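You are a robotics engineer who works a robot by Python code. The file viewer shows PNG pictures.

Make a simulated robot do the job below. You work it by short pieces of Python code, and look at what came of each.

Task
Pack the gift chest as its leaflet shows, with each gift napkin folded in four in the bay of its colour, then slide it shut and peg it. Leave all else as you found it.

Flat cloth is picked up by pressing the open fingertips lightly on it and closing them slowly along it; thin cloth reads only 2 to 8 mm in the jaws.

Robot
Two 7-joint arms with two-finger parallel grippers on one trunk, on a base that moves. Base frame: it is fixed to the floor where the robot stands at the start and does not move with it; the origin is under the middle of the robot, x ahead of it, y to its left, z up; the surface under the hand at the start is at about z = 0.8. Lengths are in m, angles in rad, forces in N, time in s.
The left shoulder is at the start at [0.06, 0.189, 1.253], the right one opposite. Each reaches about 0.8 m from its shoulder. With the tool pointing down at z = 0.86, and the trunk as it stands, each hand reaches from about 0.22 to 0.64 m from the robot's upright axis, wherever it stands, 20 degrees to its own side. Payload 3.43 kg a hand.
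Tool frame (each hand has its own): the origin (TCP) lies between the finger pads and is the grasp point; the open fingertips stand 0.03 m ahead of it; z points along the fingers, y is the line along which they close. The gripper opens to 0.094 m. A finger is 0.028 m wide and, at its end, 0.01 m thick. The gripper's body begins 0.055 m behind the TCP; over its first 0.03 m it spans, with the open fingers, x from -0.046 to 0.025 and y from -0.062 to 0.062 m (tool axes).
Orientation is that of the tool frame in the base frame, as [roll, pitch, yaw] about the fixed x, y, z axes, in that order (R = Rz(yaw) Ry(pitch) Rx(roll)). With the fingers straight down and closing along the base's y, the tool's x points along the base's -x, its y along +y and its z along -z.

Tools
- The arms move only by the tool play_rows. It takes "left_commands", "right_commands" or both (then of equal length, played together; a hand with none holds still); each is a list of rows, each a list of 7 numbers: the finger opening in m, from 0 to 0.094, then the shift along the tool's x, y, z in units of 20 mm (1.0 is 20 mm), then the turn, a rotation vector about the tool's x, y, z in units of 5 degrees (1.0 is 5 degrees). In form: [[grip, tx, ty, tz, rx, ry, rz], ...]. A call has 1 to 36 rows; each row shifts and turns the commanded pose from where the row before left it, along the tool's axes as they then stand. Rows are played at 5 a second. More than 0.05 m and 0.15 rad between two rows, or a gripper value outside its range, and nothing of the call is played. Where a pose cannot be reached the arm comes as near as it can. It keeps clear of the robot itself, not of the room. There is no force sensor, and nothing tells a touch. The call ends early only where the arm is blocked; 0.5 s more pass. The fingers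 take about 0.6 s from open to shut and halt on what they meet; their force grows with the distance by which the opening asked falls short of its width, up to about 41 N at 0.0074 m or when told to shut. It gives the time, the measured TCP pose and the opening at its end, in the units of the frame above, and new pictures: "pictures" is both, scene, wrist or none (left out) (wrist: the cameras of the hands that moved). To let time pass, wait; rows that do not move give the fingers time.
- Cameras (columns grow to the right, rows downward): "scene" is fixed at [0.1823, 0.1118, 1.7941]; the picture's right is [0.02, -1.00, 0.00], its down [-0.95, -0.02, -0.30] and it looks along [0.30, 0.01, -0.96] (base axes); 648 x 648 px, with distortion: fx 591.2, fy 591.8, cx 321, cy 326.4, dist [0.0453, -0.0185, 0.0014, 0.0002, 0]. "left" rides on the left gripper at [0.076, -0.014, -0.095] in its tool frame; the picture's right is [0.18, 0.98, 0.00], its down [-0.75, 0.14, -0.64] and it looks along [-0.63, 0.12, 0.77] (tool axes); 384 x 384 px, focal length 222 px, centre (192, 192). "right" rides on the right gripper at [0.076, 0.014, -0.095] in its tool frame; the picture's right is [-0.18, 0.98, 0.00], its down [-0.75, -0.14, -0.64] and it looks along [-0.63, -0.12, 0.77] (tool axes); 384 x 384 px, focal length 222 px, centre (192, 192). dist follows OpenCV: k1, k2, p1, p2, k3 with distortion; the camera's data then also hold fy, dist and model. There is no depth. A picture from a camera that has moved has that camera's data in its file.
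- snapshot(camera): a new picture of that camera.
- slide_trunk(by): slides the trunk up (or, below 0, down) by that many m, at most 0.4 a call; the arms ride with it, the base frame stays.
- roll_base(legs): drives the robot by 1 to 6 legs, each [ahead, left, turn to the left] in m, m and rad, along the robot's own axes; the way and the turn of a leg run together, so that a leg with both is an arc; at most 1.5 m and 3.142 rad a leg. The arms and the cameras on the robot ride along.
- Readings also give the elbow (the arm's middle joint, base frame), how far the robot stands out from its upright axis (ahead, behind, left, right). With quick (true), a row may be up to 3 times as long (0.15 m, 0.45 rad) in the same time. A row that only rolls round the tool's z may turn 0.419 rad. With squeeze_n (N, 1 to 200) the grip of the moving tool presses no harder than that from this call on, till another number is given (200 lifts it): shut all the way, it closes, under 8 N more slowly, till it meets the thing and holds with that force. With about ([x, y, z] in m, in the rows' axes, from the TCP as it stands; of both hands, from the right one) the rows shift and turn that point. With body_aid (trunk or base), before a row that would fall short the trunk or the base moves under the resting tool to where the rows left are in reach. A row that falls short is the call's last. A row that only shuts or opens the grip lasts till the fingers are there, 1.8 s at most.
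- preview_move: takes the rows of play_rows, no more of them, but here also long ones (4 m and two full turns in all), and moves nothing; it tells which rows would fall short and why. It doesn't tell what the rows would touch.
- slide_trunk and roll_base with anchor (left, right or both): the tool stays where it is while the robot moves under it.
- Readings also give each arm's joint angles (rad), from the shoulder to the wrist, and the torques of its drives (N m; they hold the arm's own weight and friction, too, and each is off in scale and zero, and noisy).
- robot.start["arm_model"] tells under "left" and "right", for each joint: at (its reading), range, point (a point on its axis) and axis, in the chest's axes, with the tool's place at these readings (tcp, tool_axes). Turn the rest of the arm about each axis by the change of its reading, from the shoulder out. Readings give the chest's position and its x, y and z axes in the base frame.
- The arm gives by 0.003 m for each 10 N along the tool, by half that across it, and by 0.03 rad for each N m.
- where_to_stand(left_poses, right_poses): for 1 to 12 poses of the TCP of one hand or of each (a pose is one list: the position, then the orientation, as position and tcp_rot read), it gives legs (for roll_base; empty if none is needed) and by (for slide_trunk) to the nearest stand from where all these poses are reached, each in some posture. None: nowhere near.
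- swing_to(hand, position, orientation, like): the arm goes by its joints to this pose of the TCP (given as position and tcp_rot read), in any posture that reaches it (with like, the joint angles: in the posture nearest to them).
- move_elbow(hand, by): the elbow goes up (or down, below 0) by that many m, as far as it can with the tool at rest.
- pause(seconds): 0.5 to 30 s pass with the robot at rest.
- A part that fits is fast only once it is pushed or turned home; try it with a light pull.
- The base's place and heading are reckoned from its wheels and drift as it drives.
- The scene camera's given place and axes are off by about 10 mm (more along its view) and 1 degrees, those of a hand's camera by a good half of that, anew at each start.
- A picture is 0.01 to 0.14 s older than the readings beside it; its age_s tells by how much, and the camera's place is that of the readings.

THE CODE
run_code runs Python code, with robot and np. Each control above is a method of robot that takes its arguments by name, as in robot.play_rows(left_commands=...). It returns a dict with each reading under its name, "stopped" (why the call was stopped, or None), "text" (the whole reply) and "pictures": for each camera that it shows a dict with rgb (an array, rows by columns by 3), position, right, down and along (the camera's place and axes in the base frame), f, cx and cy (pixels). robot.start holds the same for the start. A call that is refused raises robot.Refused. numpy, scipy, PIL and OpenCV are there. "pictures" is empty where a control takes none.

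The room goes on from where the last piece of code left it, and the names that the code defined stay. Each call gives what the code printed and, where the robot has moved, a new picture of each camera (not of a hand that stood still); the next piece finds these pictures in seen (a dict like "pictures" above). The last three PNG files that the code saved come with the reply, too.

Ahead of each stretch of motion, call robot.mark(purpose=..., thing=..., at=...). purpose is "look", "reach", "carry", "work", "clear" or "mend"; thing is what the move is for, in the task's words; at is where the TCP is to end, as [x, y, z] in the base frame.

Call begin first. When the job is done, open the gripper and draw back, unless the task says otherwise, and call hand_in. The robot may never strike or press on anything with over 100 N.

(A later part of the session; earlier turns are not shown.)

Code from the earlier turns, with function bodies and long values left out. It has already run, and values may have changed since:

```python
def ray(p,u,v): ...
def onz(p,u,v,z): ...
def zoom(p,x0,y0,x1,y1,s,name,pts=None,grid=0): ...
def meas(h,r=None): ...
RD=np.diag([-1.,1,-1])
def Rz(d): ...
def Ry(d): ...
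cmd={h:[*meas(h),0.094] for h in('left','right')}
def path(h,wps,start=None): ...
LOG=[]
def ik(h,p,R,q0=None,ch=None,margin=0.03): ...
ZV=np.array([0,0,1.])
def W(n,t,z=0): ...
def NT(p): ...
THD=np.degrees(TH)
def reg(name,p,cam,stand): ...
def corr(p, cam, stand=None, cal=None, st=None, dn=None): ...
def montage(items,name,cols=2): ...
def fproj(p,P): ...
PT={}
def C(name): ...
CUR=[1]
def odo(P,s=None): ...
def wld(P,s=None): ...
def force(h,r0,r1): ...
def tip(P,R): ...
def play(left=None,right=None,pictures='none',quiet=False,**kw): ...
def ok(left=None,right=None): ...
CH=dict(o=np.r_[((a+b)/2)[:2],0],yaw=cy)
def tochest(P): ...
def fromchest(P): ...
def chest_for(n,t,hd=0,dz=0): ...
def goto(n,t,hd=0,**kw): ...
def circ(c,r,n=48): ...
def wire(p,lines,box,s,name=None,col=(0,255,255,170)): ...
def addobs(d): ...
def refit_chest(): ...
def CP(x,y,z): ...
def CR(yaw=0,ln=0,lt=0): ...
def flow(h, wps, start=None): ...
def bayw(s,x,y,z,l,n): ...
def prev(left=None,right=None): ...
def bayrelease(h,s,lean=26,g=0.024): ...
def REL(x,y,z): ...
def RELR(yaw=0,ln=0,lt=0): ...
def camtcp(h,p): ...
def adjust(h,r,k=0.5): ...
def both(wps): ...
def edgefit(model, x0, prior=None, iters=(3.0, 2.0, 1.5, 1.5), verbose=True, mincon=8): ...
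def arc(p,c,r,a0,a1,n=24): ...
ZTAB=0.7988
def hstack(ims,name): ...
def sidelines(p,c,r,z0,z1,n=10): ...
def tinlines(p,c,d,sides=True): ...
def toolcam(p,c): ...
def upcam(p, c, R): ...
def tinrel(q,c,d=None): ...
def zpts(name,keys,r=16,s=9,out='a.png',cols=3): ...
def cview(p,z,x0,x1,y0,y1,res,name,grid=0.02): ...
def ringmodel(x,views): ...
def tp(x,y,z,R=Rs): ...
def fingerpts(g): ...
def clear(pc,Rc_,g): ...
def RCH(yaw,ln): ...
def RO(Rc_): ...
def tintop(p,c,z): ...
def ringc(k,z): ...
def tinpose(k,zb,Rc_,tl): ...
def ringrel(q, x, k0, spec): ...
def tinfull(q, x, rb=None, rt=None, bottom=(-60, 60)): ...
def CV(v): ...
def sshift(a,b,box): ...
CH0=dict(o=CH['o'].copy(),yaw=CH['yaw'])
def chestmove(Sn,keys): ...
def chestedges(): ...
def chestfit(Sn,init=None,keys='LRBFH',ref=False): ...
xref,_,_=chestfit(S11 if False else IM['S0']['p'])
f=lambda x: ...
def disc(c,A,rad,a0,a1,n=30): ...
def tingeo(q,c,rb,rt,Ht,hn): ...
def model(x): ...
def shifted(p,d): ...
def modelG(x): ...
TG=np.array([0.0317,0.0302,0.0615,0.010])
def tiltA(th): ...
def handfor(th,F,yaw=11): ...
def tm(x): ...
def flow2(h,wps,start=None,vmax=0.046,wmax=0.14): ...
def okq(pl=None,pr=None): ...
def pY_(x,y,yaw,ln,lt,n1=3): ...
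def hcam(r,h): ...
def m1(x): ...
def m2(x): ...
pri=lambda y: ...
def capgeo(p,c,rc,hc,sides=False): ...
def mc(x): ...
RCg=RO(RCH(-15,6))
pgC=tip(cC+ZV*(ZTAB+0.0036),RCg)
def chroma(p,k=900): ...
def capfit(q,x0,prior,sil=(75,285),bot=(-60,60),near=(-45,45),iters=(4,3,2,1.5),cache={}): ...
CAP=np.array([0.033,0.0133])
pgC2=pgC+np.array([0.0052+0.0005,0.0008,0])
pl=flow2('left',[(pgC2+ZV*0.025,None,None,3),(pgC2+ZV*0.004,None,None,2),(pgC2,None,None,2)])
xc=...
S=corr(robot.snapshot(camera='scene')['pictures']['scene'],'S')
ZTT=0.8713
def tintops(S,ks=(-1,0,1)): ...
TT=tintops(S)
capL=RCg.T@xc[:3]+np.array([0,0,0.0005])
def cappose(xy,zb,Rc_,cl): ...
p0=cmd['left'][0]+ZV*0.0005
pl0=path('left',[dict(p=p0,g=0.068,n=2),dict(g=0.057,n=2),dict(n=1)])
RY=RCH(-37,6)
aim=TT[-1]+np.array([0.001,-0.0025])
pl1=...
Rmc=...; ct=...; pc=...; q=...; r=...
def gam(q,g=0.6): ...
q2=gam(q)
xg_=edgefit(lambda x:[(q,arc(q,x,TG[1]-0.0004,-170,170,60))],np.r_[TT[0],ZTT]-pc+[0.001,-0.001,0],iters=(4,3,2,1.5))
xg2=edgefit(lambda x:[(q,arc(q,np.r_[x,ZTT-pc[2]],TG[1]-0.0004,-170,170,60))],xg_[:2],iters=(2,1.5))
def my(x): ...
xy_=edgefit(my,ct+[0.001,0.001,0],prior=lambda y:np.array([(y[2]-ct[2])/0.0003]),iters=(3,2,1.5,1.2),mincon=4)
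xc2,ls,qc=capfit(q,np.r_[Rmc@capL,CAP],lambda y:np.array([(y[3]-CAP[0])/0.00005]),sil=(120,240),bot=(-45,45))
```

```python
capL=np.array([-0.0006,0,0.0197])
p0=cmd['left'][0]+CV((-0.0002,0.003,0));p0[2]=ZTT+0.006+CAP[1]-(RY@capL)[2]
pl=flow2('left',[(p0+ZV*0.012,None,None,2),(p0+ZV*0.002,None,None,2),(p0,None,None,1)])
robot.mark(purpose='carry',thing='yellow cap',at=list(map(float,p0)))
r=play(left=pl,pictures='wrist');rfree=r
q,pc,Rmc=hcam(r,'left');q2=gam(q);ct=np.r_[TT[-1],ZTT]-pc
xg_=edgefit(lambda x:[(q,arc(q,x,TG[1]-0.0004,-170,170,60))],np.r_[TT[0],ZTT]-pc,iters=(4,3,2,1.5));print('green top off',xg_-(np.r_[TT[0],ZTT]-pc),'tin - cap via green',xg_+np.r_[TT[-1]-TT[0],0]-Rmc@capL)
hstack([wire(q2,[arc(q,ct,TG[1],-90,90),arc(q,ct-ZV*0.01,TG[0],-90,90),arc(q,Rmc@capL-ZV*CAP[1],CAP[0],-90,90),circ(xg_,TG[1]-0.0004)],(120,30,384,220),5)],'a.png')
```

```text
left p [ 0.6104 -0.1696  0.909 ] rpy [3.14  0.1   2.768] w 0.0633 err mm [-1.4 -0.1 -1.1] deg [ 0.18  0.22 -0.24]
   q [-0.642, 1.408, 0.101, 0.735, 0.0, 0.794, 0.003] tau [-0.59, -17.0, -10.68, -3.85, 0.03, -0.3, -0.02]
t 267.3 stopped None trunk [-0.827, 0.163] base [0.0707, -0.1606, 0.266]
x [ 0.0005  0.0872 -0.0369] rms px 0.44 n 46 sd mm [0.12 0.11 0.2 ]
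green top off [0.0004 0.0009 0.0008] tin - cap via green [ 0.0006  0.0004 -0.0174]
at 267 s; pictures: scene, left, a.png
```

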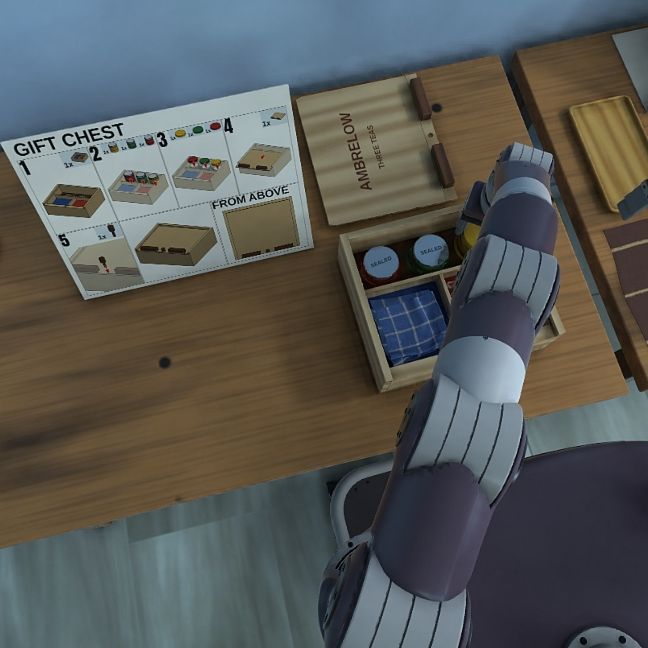

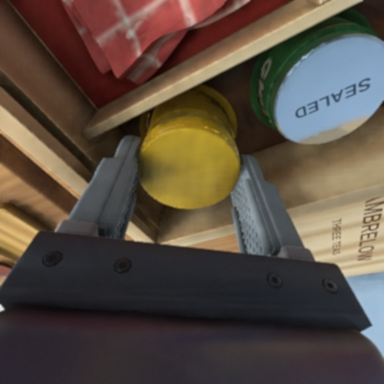

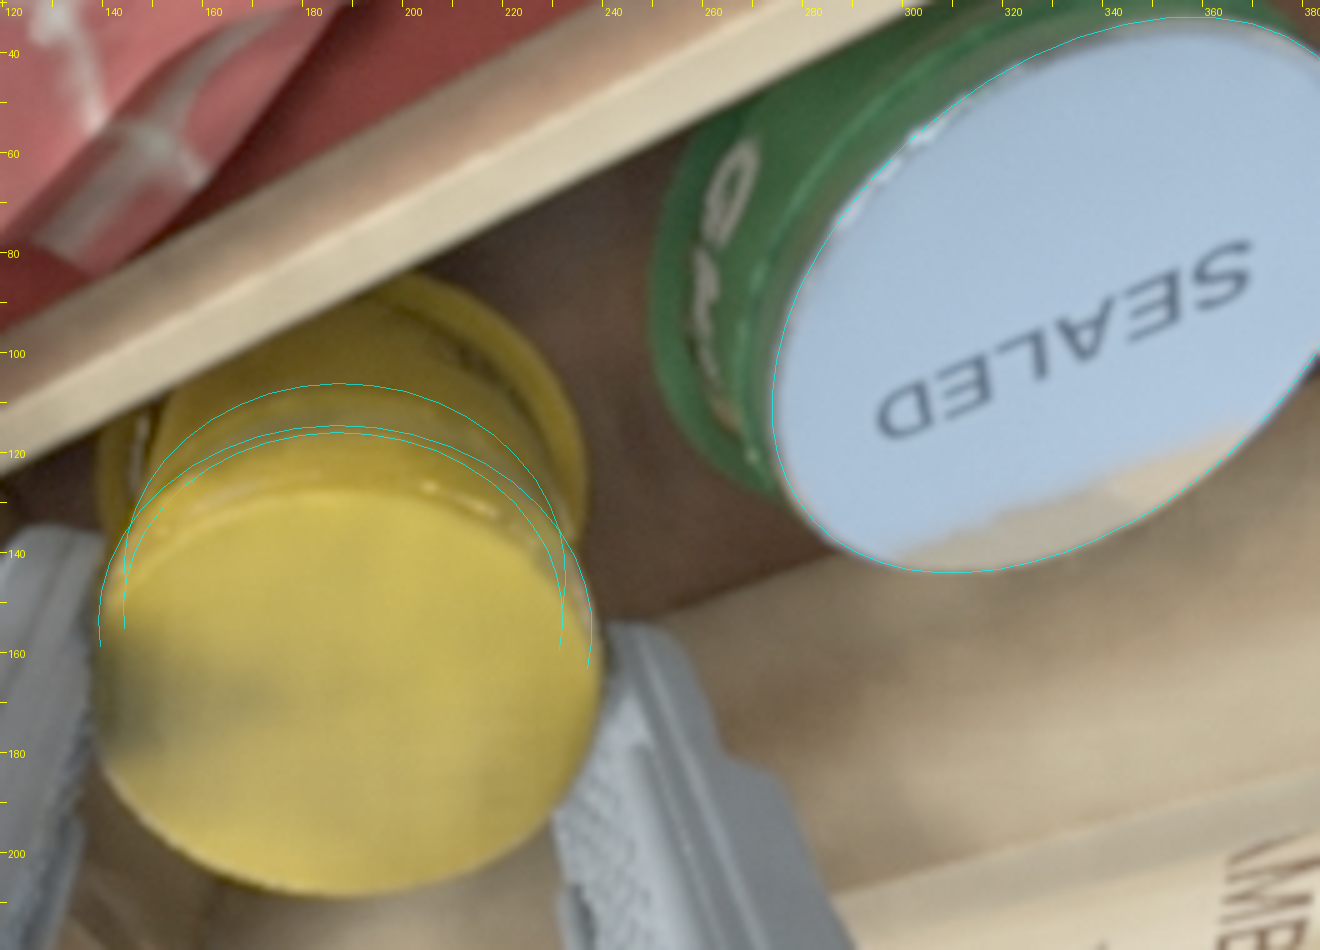

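```python
pT=cmd['left'][0]+CV((0.0005,0.0004,-0.0046))     # the cap's rim level with the tin's top
pl=path('left',[dict(p=pT+ZV*0.001,n=2),dict(p=pT-ZV*0.004,n=3)])
robot.mark(purpose='work',thing='yellow cap',at=list(map(float,pT-ZV*0.011)))
r=play(left=pl,pictures='wrist');print('F',force('left',rfree,r))
def capcheck(r,h,k,cl,other,box=(120,30,384,230),s=4.5):
    q,pc,Rmc=hcam(r,h);ct=np.r_[TT[k],ZTT]-pc;ls=[]
    if other is not None:
        xg_=edgefit(lambda x:[(q,arc(q,x,TG[1]-0.0004,-170,170,60))],np.r_[TT[other],ZTT]-pc,iters=(4,3,2,1.5),verbose=False);ct=xg_+np.r_[TT[k]-TT[other],0];ls=[circ(xg_,TG[1]-0.0004)]
    xc2,_,qc=capfit(q,np.r_[Rmc@cl,CAP],lambda y:np.array([(y[3]-CAP[0])/0.00005,(y[4]-CAP[1])/0.0002]),sil=(120,240),bot=None,iters=(3,2,1.5))
    print('cap in hand',np.round((Rmc.T@xc2[:3]-cl)*1000,1),'cap top over tin top',np.round((xc2[:3]-ct)*1000,1),'by reading',round((pc+Rmc@cl)[2]-ZTT,4))
    wire(gam(q),ls+[arc(q,ct-ZV*0.01,TG[0],-90,90),arc(q,Rmc@cl-ZV*CAP[1],CAP[0],-90,90),circ(Rmc@cl,CAP[0]-0.0003)],box,s,'a.png')
capcheck(r,'left',-1,capL,0)
```

```text
left p [ 0.611  -0.1698  0.8982] rpy [-3.141  0.1    2.768] w 0.0633 err mm [-1.1 -0.8 -3.3] deg [ 0.07  0.26 -0.25]
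   q [-0.641, 1.443, 0.094, 0.707, 0.002, 0.794, 0.002] tau [-0.4, -17.73, -10.64, -3.48, -0.11, -0.15, 0.02]
t 268.8 stopped None trunk [-0.827, 0.163] base [0.0707, -0.1607, 0.266]
F [ 0.5742 -1.2246 -1.1759]
x [ 0.0022 -0.0018 -0.019   0.033   0.0133] rms px 0.3 n 50 sd mm [0.18 0.13 0.25 0.05 0.2 ]
cap in hand [-0.3 -0.1 -0.6] cap top over tin top [-1.1  0.2 10.1] by reading 0.0074
at 269 s; pictures: scene, left, a.png
```

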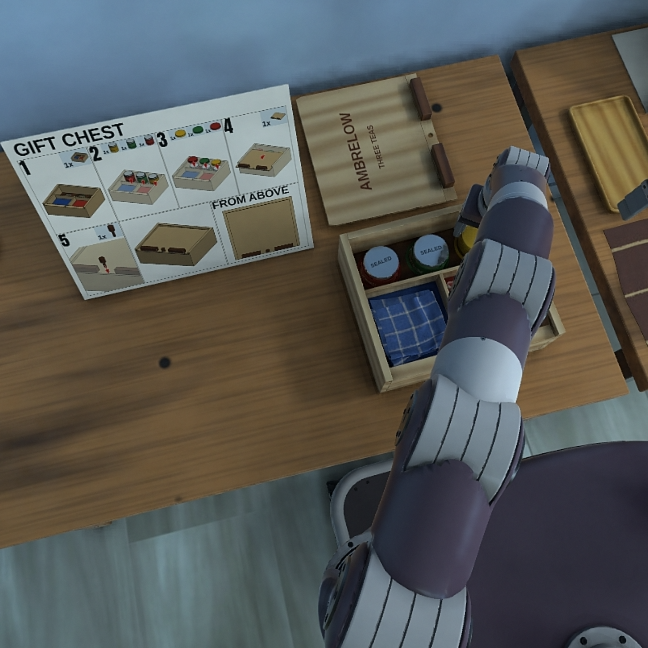

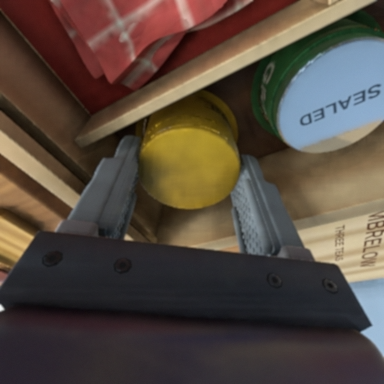

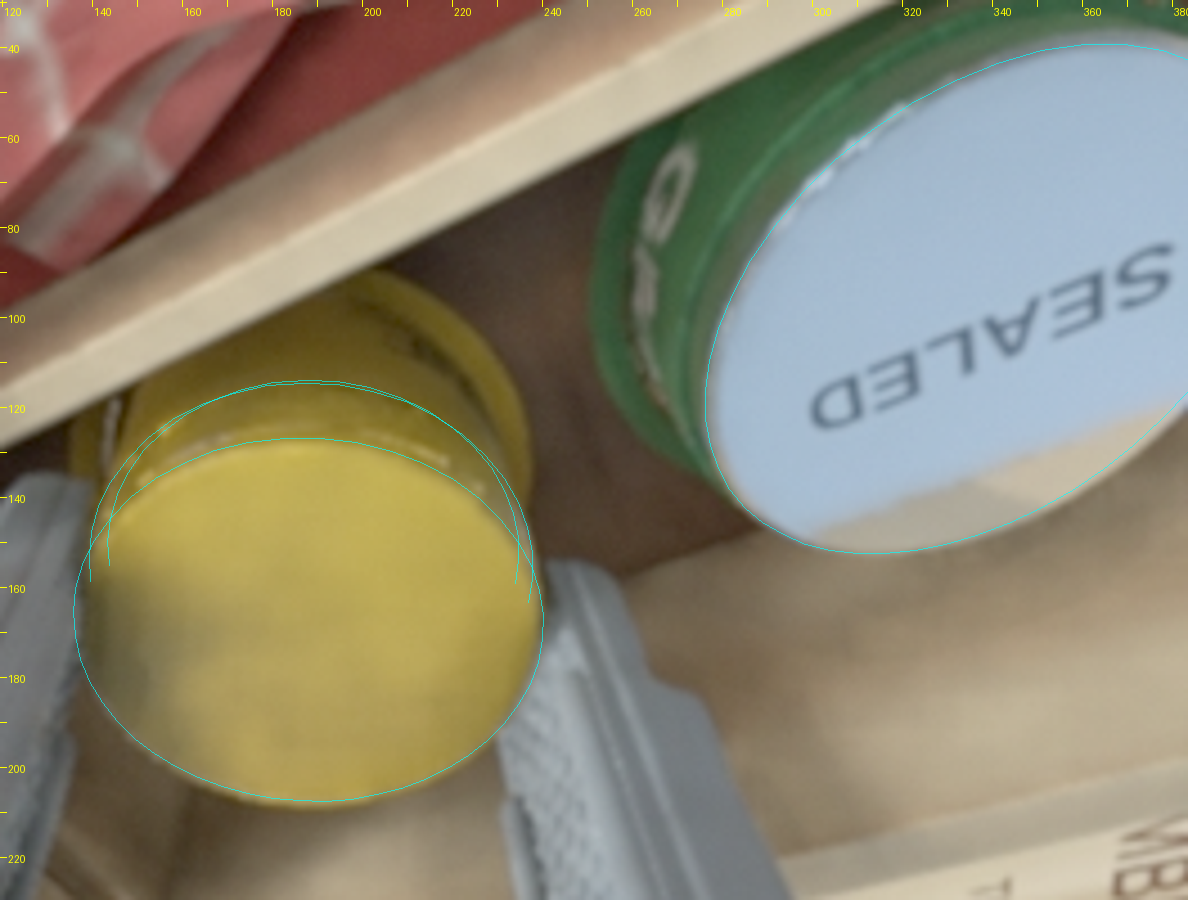

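```python
r0=r
pl=path('left',[dict(p=pT-ZV*0.018,n=6),dict(n=1)])
r=play(left=pl,pictures='wrist');print('F',force('left',r0,r));rp=r
capcheck(r,'left',-1,capL,0)
```

```text
left p [ 0.6119 -0.1701  0.8966] rpy [-3.14   0.104  2.768] w 0.0633 err mm [-0.2 -1.1  9.1] deg [-0.07  0.07 -0.26]
   q [-0.641, 1.48, 0.075, 0.672, 0.002, 0.81, 0.0] tau [0.2, -6.44, -4.09, -0.3, -0.29, -1.0, 0.01]
t 270.2 stopped None trunk [-0.827, 0.163] base [0.0706, -0.1606, 0.266]
F [-6.3377  3.1897 22.7647]
x [ 0.0027 -0.002  -0.0195  0.033   0.0133] rms px 0.15 n 50 sd mm [0.18 0.13 0.24 0.05 0.2 ]
cap in hand [-0.7  0.   0.1] cap top over tin top [ 0.7 -0.7  4.8] by reading 0.0058
at 270 s; pictures: scene, a.png
```

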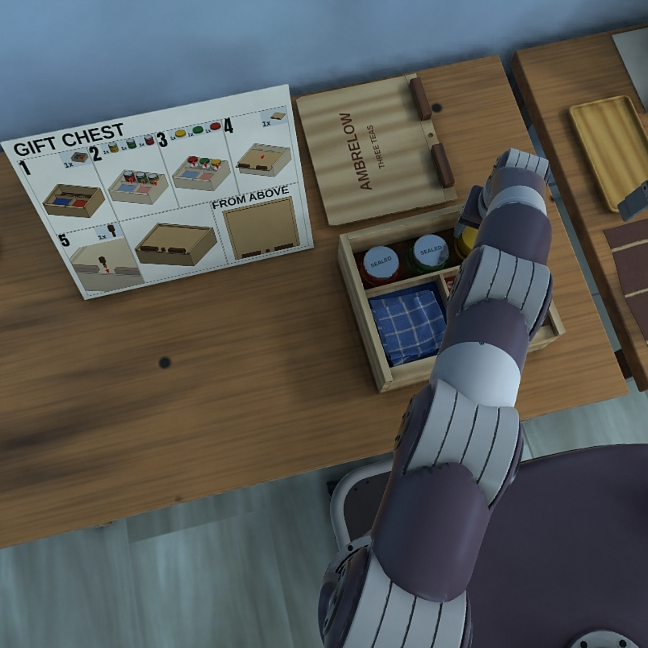

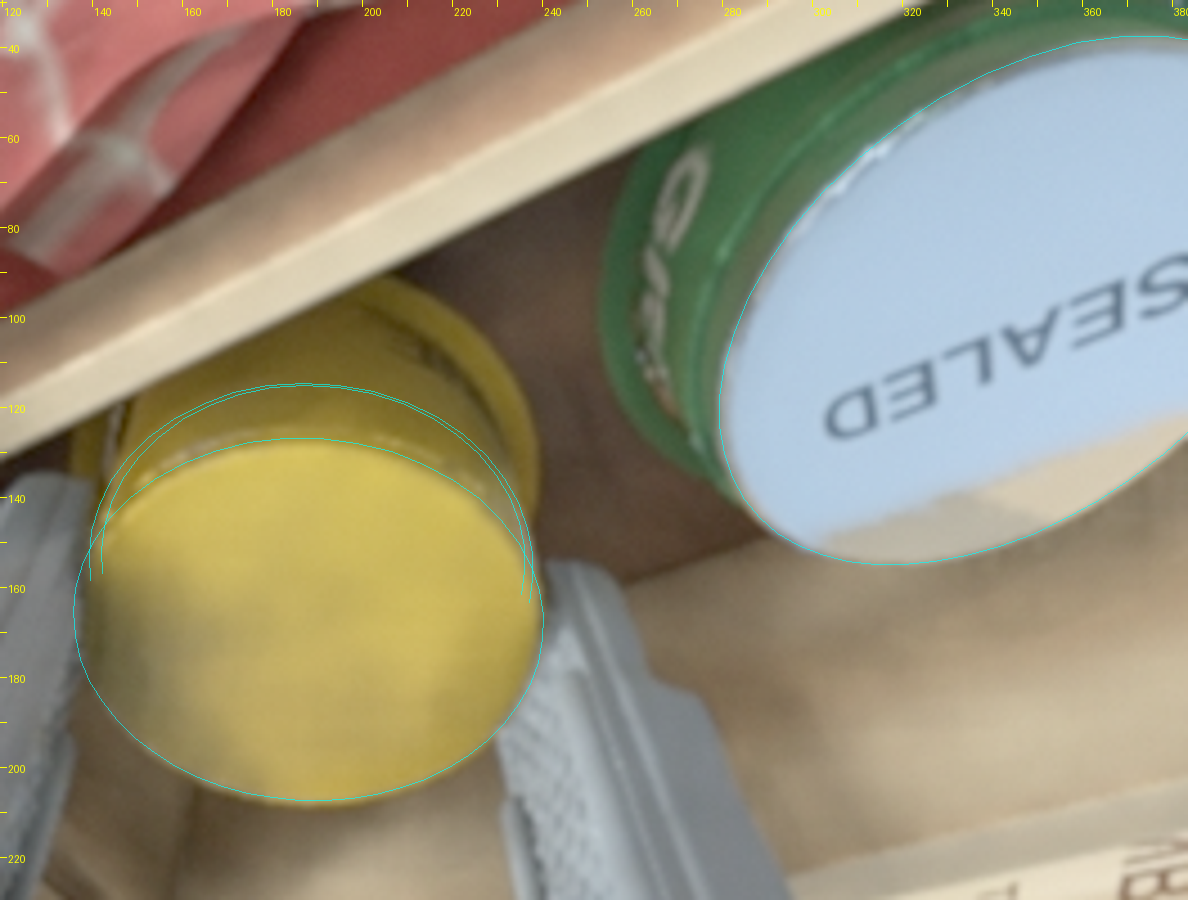

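```python
pl=path('left',[dict(p=pT-ZV*0.023,n=3),dict(n=1)])
r=play(left=pl);print('F',force('left',r0,r))
r['pictures']['left']=robot.snapshot(camera='left')['pictures']['left'];rp2=r
capcheck(r,'left',-1,capL,0)
print('shift of green tin in picture',sshift(rp['pictures']['left'],r['pictures']['left'],(270,90,370,160)),'cap',sshift(rp['pictures']['left'],r['pictures']['left'],(150,170,230,215)))
```

```text
left p [ 0.612  -0.1701  0.8965] rpy [3.141 0.111 2.768] w 0.0633 err mm [-0.1 -1.1 14. ] deg [-0.1  -0.35 -0.25]
   q [-0.639, 1.482, 0.075, 0.668, 0.003, 0.803, -0.002] tau [0.25, -2.37, -0.29, 2.29, -0.29, -0.76, 0.0]
t 271.1 stopped None trunk [-0.827, 0.163] base [0.0707, -0.1606, 0.266]
F [-6.0212  2.877  30.6718]
x [ 0.0028 -0.0021 -0.0194  0.033   0.0133] rms px 0.27 n 50 sd mm [0.18 0.13 0.24 0.05 0.2 ]
cap in hand [-0.7 -0.  -0. ] cap top over tin top [ 1.  -0.8  4.6] by reading 0.0057
shift of green tin in picture [ 0.4289 -0.2609] cap [ 0.2203 -0.107 ]
at 271 s; pictures: scene, a.png
```

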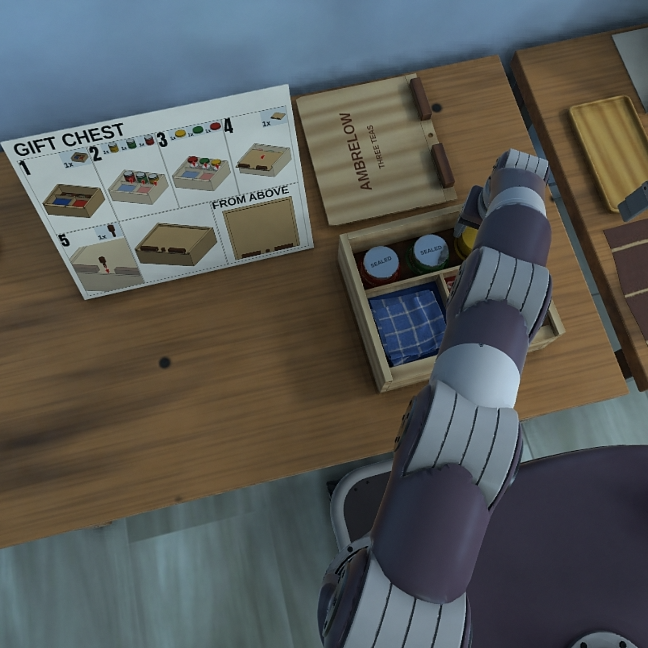

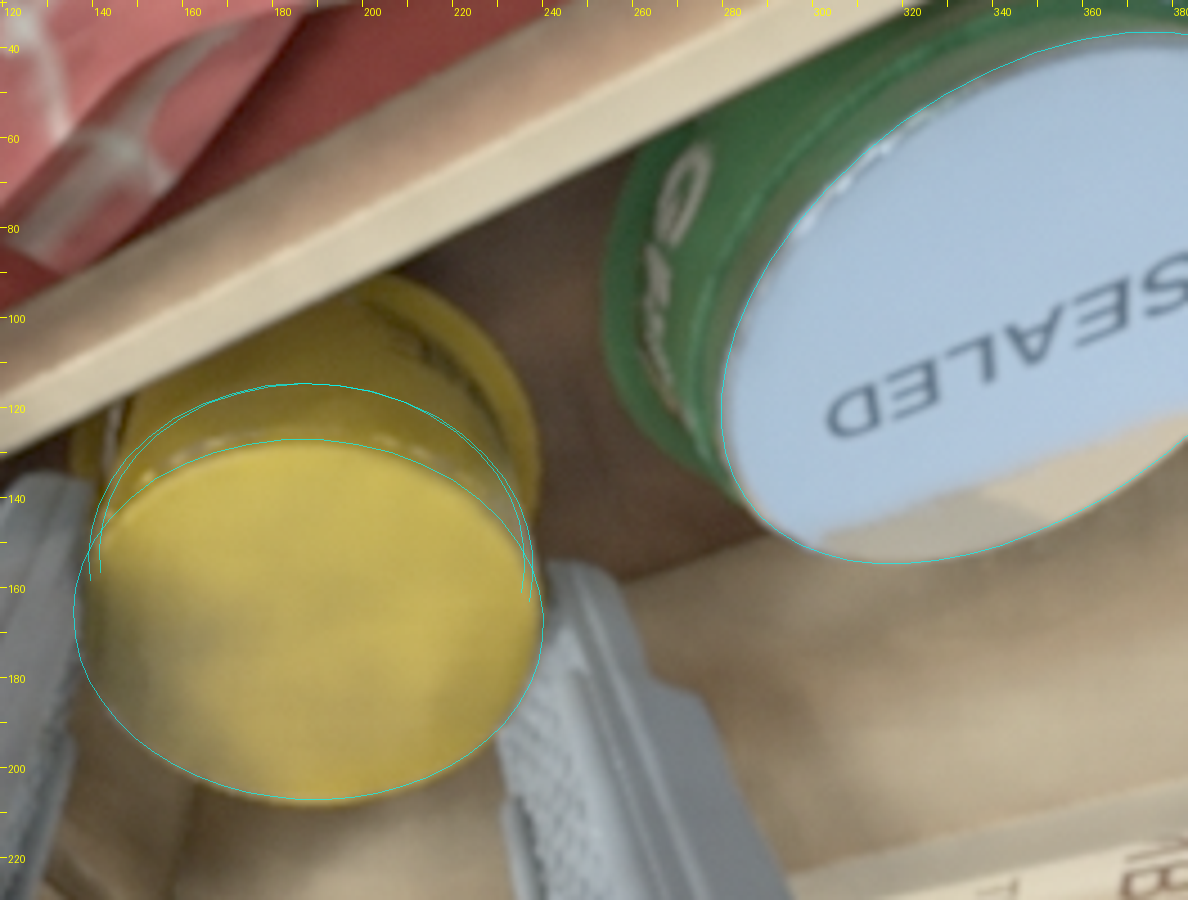

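```python
zs=meas('left',r)[0][2]
pU=pT.copy();pU[2]=zs+0.007
pl=path('left',[dict(p=pU,n=4),dict(n=1)])
robot.mark(purpose='work',thing='yellow cap',at=list(map(float,pU)))
r=play(left=pl,pictures='wrist');print('F',force('left',r0,r))
r['pictures'].setdefault('left',robot.snapshot(camera='left')['pictures']['left'])
montage([(gam(x['pictures']['left'],0.5),(125,70,255,170),6,[(215,107),(155,125)]) for x in(r0,rp2,r)],'b.png',cols=2)
capcheck(r,'left',-1,capL,0)
```

```text
left p [ 0.6114 -0.1693  0.9003] rpy [-3.138  0.105  2.766] w 0.0633 err mm [-0.7 -0.3 -3.2] deg [-0.2   0.06 -0.39]
   q [-0.639, 1.431, 0.101, 0.717, 0.007, 0.784, -0.005] tau [0.47, -17.21, -10.79, -3.65, -0.28, 0.26, 0.0]
t 272.4 stopped None trunk [-0.827, 0.163] base [0.0708, -0.1607, 0.266]
F [ 0.5632 -2.0673 -1.4392]
x [ 0.0019 -0.0018 -0.0186  0.033   0.0133] rms px 0.3 n 50 sd mm [0.18 0.14 0.26 0.05 0.2 ]
cap in hand [-0.1 -0.2 -1. ] cap top over tin top [0.3 0.2 9.7] by reading 0.0095
at 272 s; pictures: scene, left, b.png, a.png
```

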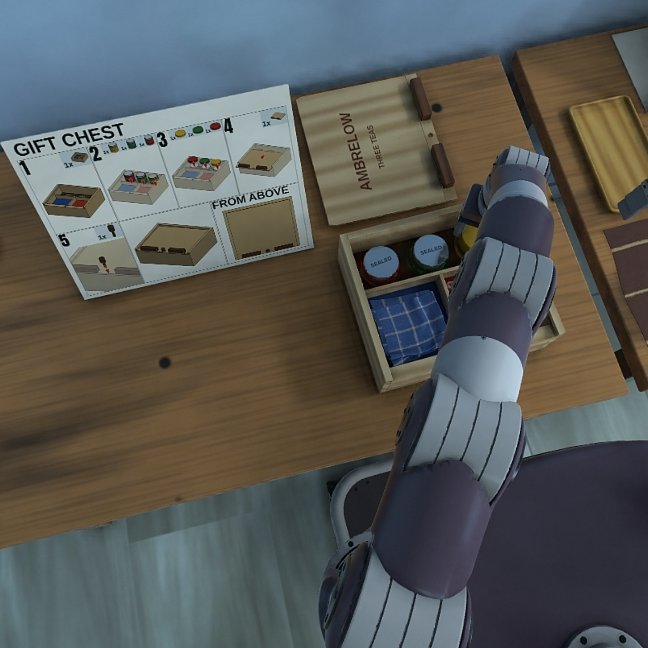

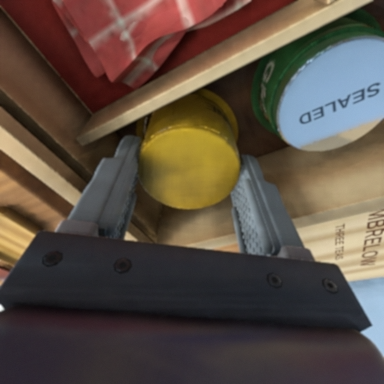

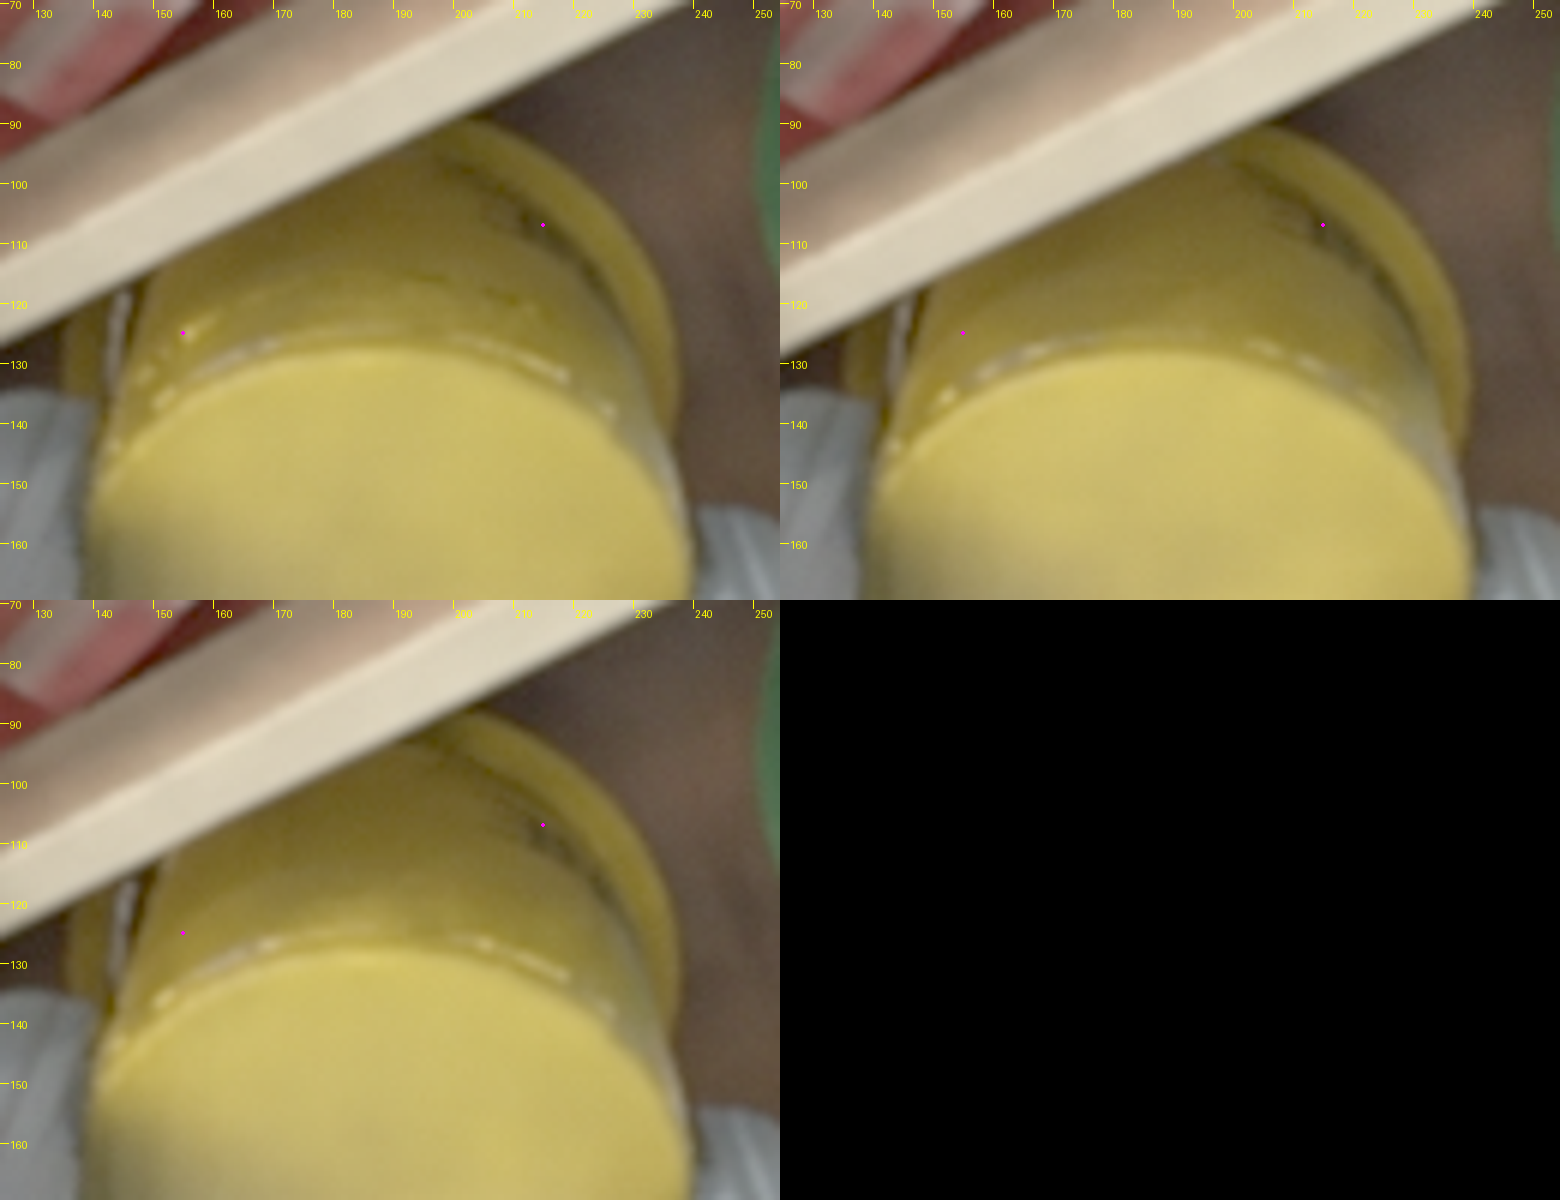

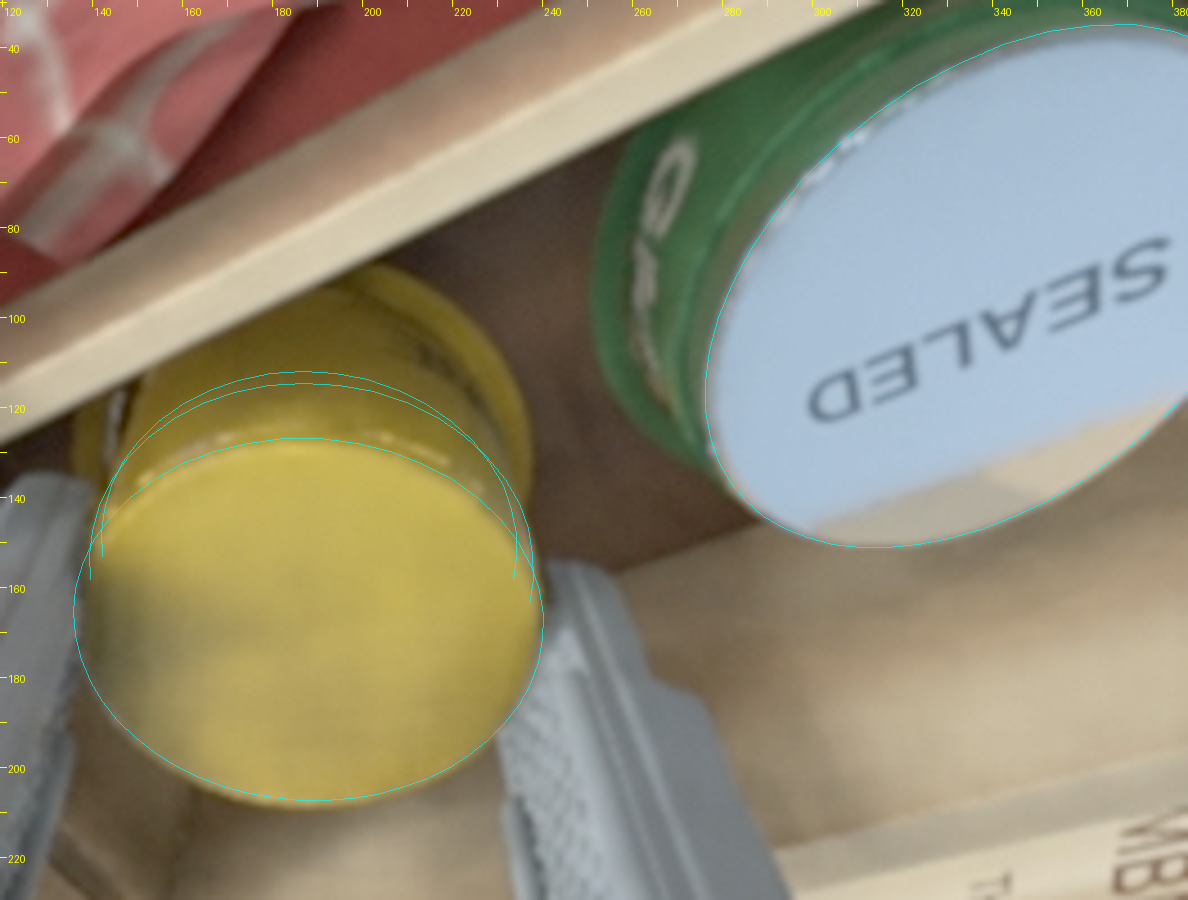

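```python
print(np.round(NT(PT['lfL']),3),np.round(NT(PT['lfR']),3))
# leaflet's top corners and the far things, from pictures I already have
S=corr(r['pictures']['scene'] if 'scene' in r['pictures'] else robot.snapshot(camera='scene')['pictures']['scene'],'S')
def on_plane_t(p,u,v,P0,nrm):
    o,d=ray(p,u,v);return o+d*((P0-o)@nrm)/(d@nrm)
e=PT['lfL']-PT['lfR'];e/=np.linalg.norm(e)
print('leaflet top right',NT(on_plane_t(S,288.5,84.5,PT['lfR'],e)),'top left',NT(on_plane_t(S,1.5,142,PT['lfL'],e)))
L51=corr(LOG[51]['pictures']['left'],'L',3);L49=corr(LOG[49]['pictures']['left'],'L',3)
for nm,p,a,b in[('L49',L49,(127.5,213.5),(166,244.5)),('L51',L51,(149,213),(178,239)),('L10',C('L10'),(330,226),(327,248))]:
    print(nm,NT(onz(p,*a,0.812)),NT(onz(p,*b,0.812)))
zoom(LOG[51]['pictures']['left'],0,130,260,270,4.5,'a.png',grid=10)
```

```text
[0.621 0.395 0.802] [ 0.633 -0.026  0.802]
leaflet top right [ 0.7778 -0.0222  1.067 ] top left [0.7792 0.3993 1.0528]
L49 [0.753  0.5694 0.812 ] [0.8599 0.6563 0.812 ]
L51 [0.7474 0.5716 0.812 ] [0.869  0.6634 0.812 ]
L10 [0.748  0.5607 0.812 ] [0.8603 0.645  0.812 ]
at 272 s; pictures: a.png
```

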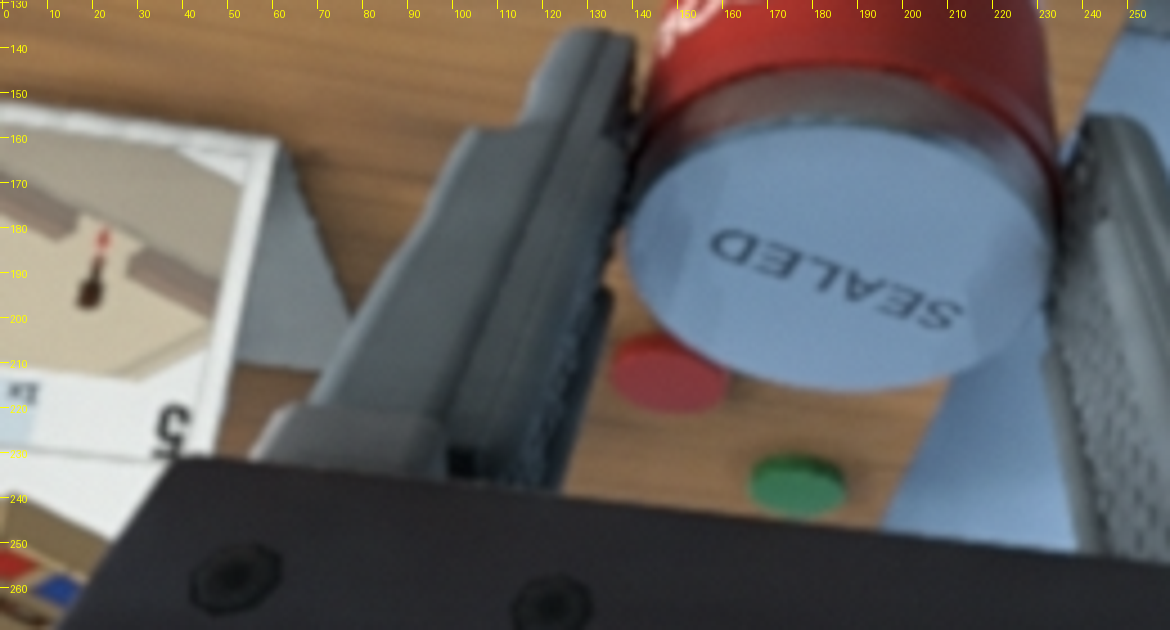

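```python
u=cmd['left'][1][:,1];pS=pU+u*0.0015;pS[2]=zs+0.001
pl0=path('left',[dict(p=pS,n=2),dict(g=0.069,n=1),dict(n=2),dict(p=pS+ZV*0.016,n=2),dict(p=pS+ZV*0.052,n=2)])
pl1=flow2('left',[(CP(0.18,-0.02,0.985),RO(RCH(-29,7)),0.075,2),(REL(0.44,0.17,1.0),RELR(-3,9),0.082,5),(REL(0.44,0.22,1.0),RELR(0,10),0.082,2)],start=pl0[-1])
pr1=path('right',[dict(n=3)]);pr1+=flow2('right',[(REL(0.44,-0.10,1.03),RELR(18,8),0.082,6),(REL(0.42,-0.03,1.03),RELR(26,8),0.082,3)])
if ok(pl0+pl1,path('right',[dict(n=len(pl0))])+pr1):
    robot.mark(purpose='work',thing='yellow cap',at=list(map(float,pS)))
    r=play(left=pl0[:2],quiet=True)
    robot.mark(purpose='clear',thing='yellow cap',at=list(map(float,pl1[-1][0])))
    r=play(left=pl0[2:]+pl1,right=path('right',[dict(n=len(pl0)-2)])+pr1,pictures='both')
    Sn=r['pictures']['scene'];x,S,ls=chestfit(Sn,keys='RBFH');x=x-(xref-np.r_[CH0['o'][:2],CH0['yaw']]);print('chest change',x-np.r_[CH['o'][:2],CH['yaw']])
    wire(S,ls,(330,180,580,400),4,'a.png')
```

```text
every row is in reach
left p [0.4358 0.1697 1.0015] rpy [-3.141  0.166 -2.875] w 0.0813 err mm [-1.7  2.5  1.5] deg [-0.16  0.46  0.03]
   q [0.086, 0.517, 0.483, 1.838, 0.103, 0.136, -0.187] tau [-0.57, -10.98, -8.59, -1.9, 0.08, -0.21, -0.07]
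right p [ 0.4818 -0.0779  1.031 ] rpy [-3.083  0.125 -2.421] w 0.0816 err mm [-2.1  1.3  1. ] deg [ 0.11  0.13 -0.15]
   q [-0.44, 0.702, 0.026, 2.047, -0.23, 0.244, 0.208] tau [-0.59, -9.88, -8.7, -4.23, -0.16, -0.23, -0.03]
t 278.3 stopped None trunk [-0.827, 0.163] base [0.0707, -0.1606, 0.266]
x [ 0.3994 -0.1292  0.3094] rms px 0.27 n 51 sd mm [0.14 0.2  1.84]
chest change [ 0.001  -0.0001  0.004 ]
at 278 s; pictures: scene, right, left, a.png
```

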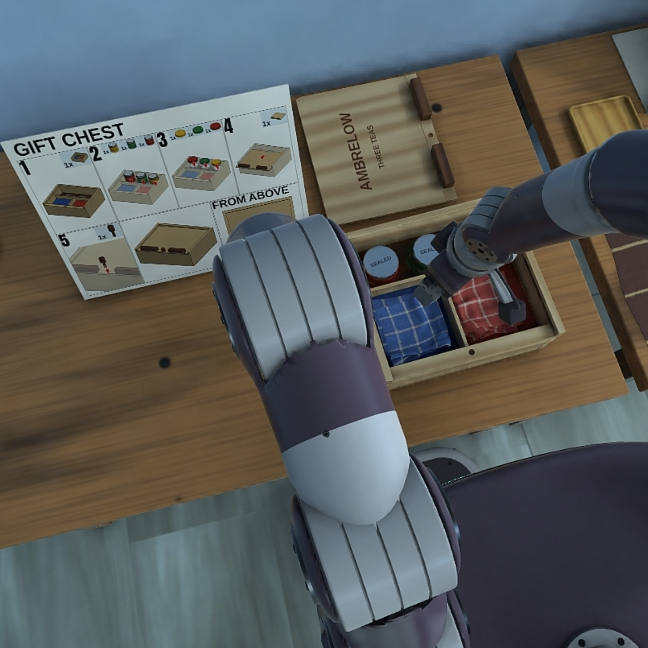

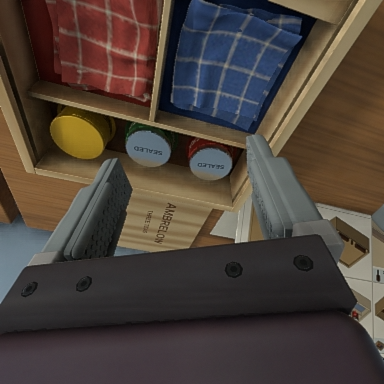

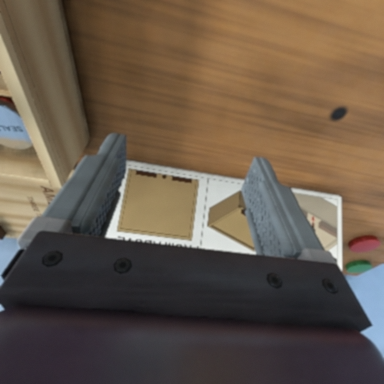

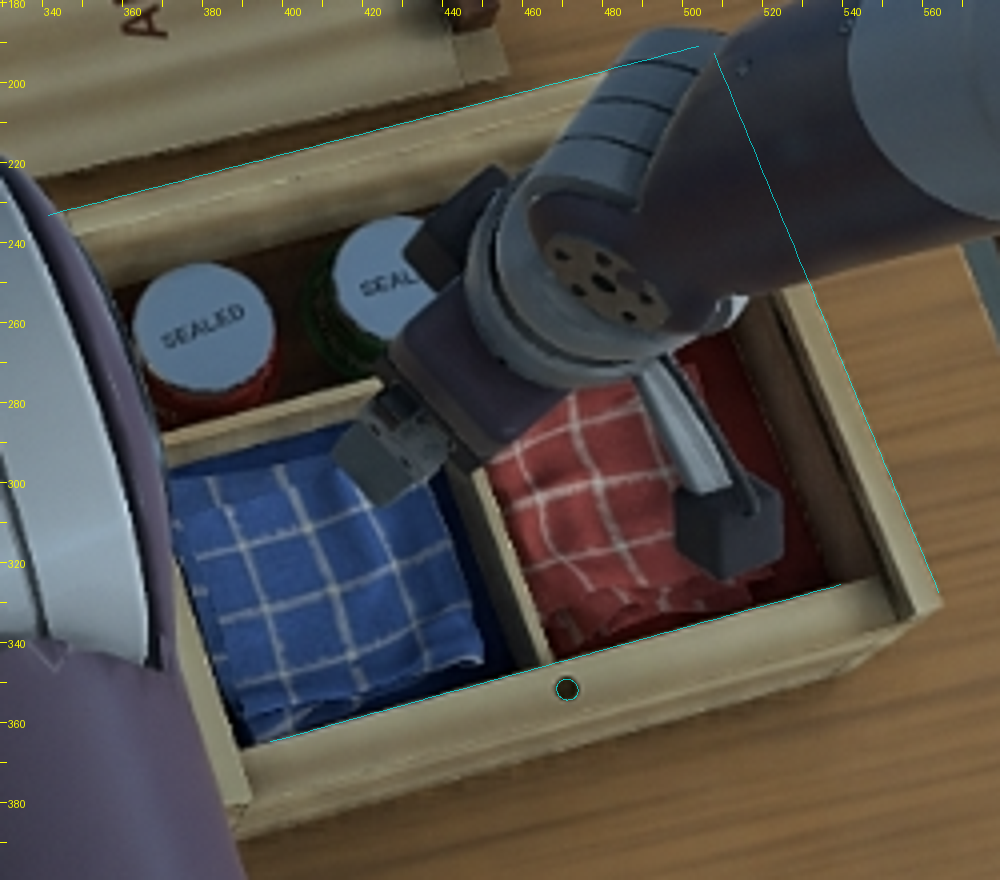

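```python
CH['o']=np.r_[x[:2],0];CH['yaw']=x[2]
print([ (k,v) for k,v in r.items() if 'stand' in k or 'elbow' in k])
ch=chest_for(0.22,0.39,0)
for h,(n,t),yaw in[('left',(0.862,0.652),5),('right',(0.749,0.567),38)]:
    for ln in(8,10,12,15):
        R=Rz(THD+yaw)@Ry(-ln)@RD;out=[]
        for z in(0.803,0.90):
            q_,e=ik(h,tip(W(n,t,z),R),R,ch=ch);out+=[round(e*1000,1),np.round(q_,2).tolist()]
        print(h,ln,out)
```

```text
[('left_elbow', [0.2927, 0.1179, 1.4537]), ('right_elbow', [0.3561, -0.1731, 1.4743]), ('stands out', [0.475, 0.23, 0.275, 0.275])]
left 8 [np.float64(0.9), [0.13, 1.95, -0.22, 0.34, 0.01, 0.93, -0.04], np.float64(0.0), [0.13, 1.4, 0.03, 0.8, 0.01, 0.78, -0.04]]
left 10 [np.float64(0.0), [0.13, 1.78, -0.11, 0.56, 0.01, 0.74, -0.05], np.float64(0.0), [0.13, 1.36, 0.03, 0.89, 0.01, 0.69, -0.05]]
left 12 [np.float64(0.0), [0.13, 1.73, -0.12, 0.71, 0.01, 0.62, -0.05], np.float64(0.0), [0.13, 1.38, -0.06, 1.02, 0.01, 0.6, -0.05]]
left 15 [np.float64(0.0), [0.13, 1.66, -0.09, 0.83, 0.02, 0.48, -0.06], np.float64(0.0), [0.13, 1.3, 0.03, 1.05, 0.02, 0.49, -0.06]]
right 8 [np.float64(6.6), [-0.66, 1.95, -0.22, 0.34, 0.0, 0.91, -0.0], np.float64(0.0), [-0.66, 1.56, -0.24, 0.87, 0.0, 0.82, -0.0]]
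right 10 [np.float64(1.3), [-0.66, 1.95, -0.22, 0.34, 0.0, 0.89, -0.0], np.float64(0.0), [-0.66, 1.51, -0.22, 0.95, 0.0, 0.72, -0.0]]
right 12 [np.float64(0.0), [-0.66, 1.87, -0.27, 0.63, 0.0, 0.71, -0.0], np.float64(0.0), [-0.66, 1.47, -0.19, 1.01, 0.0, 0.64, -0.0]]
right 15 [np.float64(0.0), [-0.66, 1.74, -0.17, 0.77, 0.0, 0.54, -0.0], np.float64(0.0), [-0.66, 1.42, -0.16, 1.1, 0.0, 0.52, -0.0]]
at 278 s; pictures: none, as the robot has not moved
```

```python
robot.mark(purpose='reach',thing='green cap',at=list(map(float,odo(W(0.675,0.62,1.0)))))
r=goto(0.235,0.397,0)
pl_=robot.snapshot(camera='left')['pictures']['left'];pr_=robot.snapshot(camera='right')['pictures']['right']
reg('L14',pl_,'L',CUR[0]);reg('R14',pr_,'R',CUR[0])
montage([(pl_,(0,0,384,270),2.6,fproj(C('L14'),np.array([PT['lfL'],W(0.749,0.567,0.812),W(0.862,0.652,0.812)]))),(pr_,(0,0,384,270),2.6,fproj(C('R14'),np.array([PT['lfL'],W(0.749,0.567,0.812),W(0.862,0.652,0.812)])))],'a.png',cols=2)
```

```text
leg [0.21184653042866355, 0.5646727592147708, -0.042432200915404394]
left p [0.5235 0.7404 1.0012] rpy [ 3.14   0.168 -2.935] w 0.0813 err mm [0. 0. 0.] deg [0. 0. 0.]
   q [0.086, 0.518, 0.483, 1.838, 0.105, 0.134, -0.188] tau [-0.1, -10.67, -8.48, -1.87, 0.05, -0.25, -0.01]
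right p [0.5534 0.4894 1.0304] rpy [-3.084  0.128 -2.478] w 0.0816 err mm [0. 0. 0.] deg [0. 0. 0.]
   q [-0.438, 0.702, 0.026, 2.049, -0.23, 0.244, 0.208] tau [-1.14, -9.72, -8.81, -4.59, -0.13, -0.18, 0.01]
t 281.8 stopped None trunk [-0.829, 0.161] base [0.1361, 0.4357, 0.21]
stand 5 [-0.0112  0.0046  0.0295] NT [0.2312 0.395  0.    ]
at 282 s; pictures: scene, right, left, a.png
```

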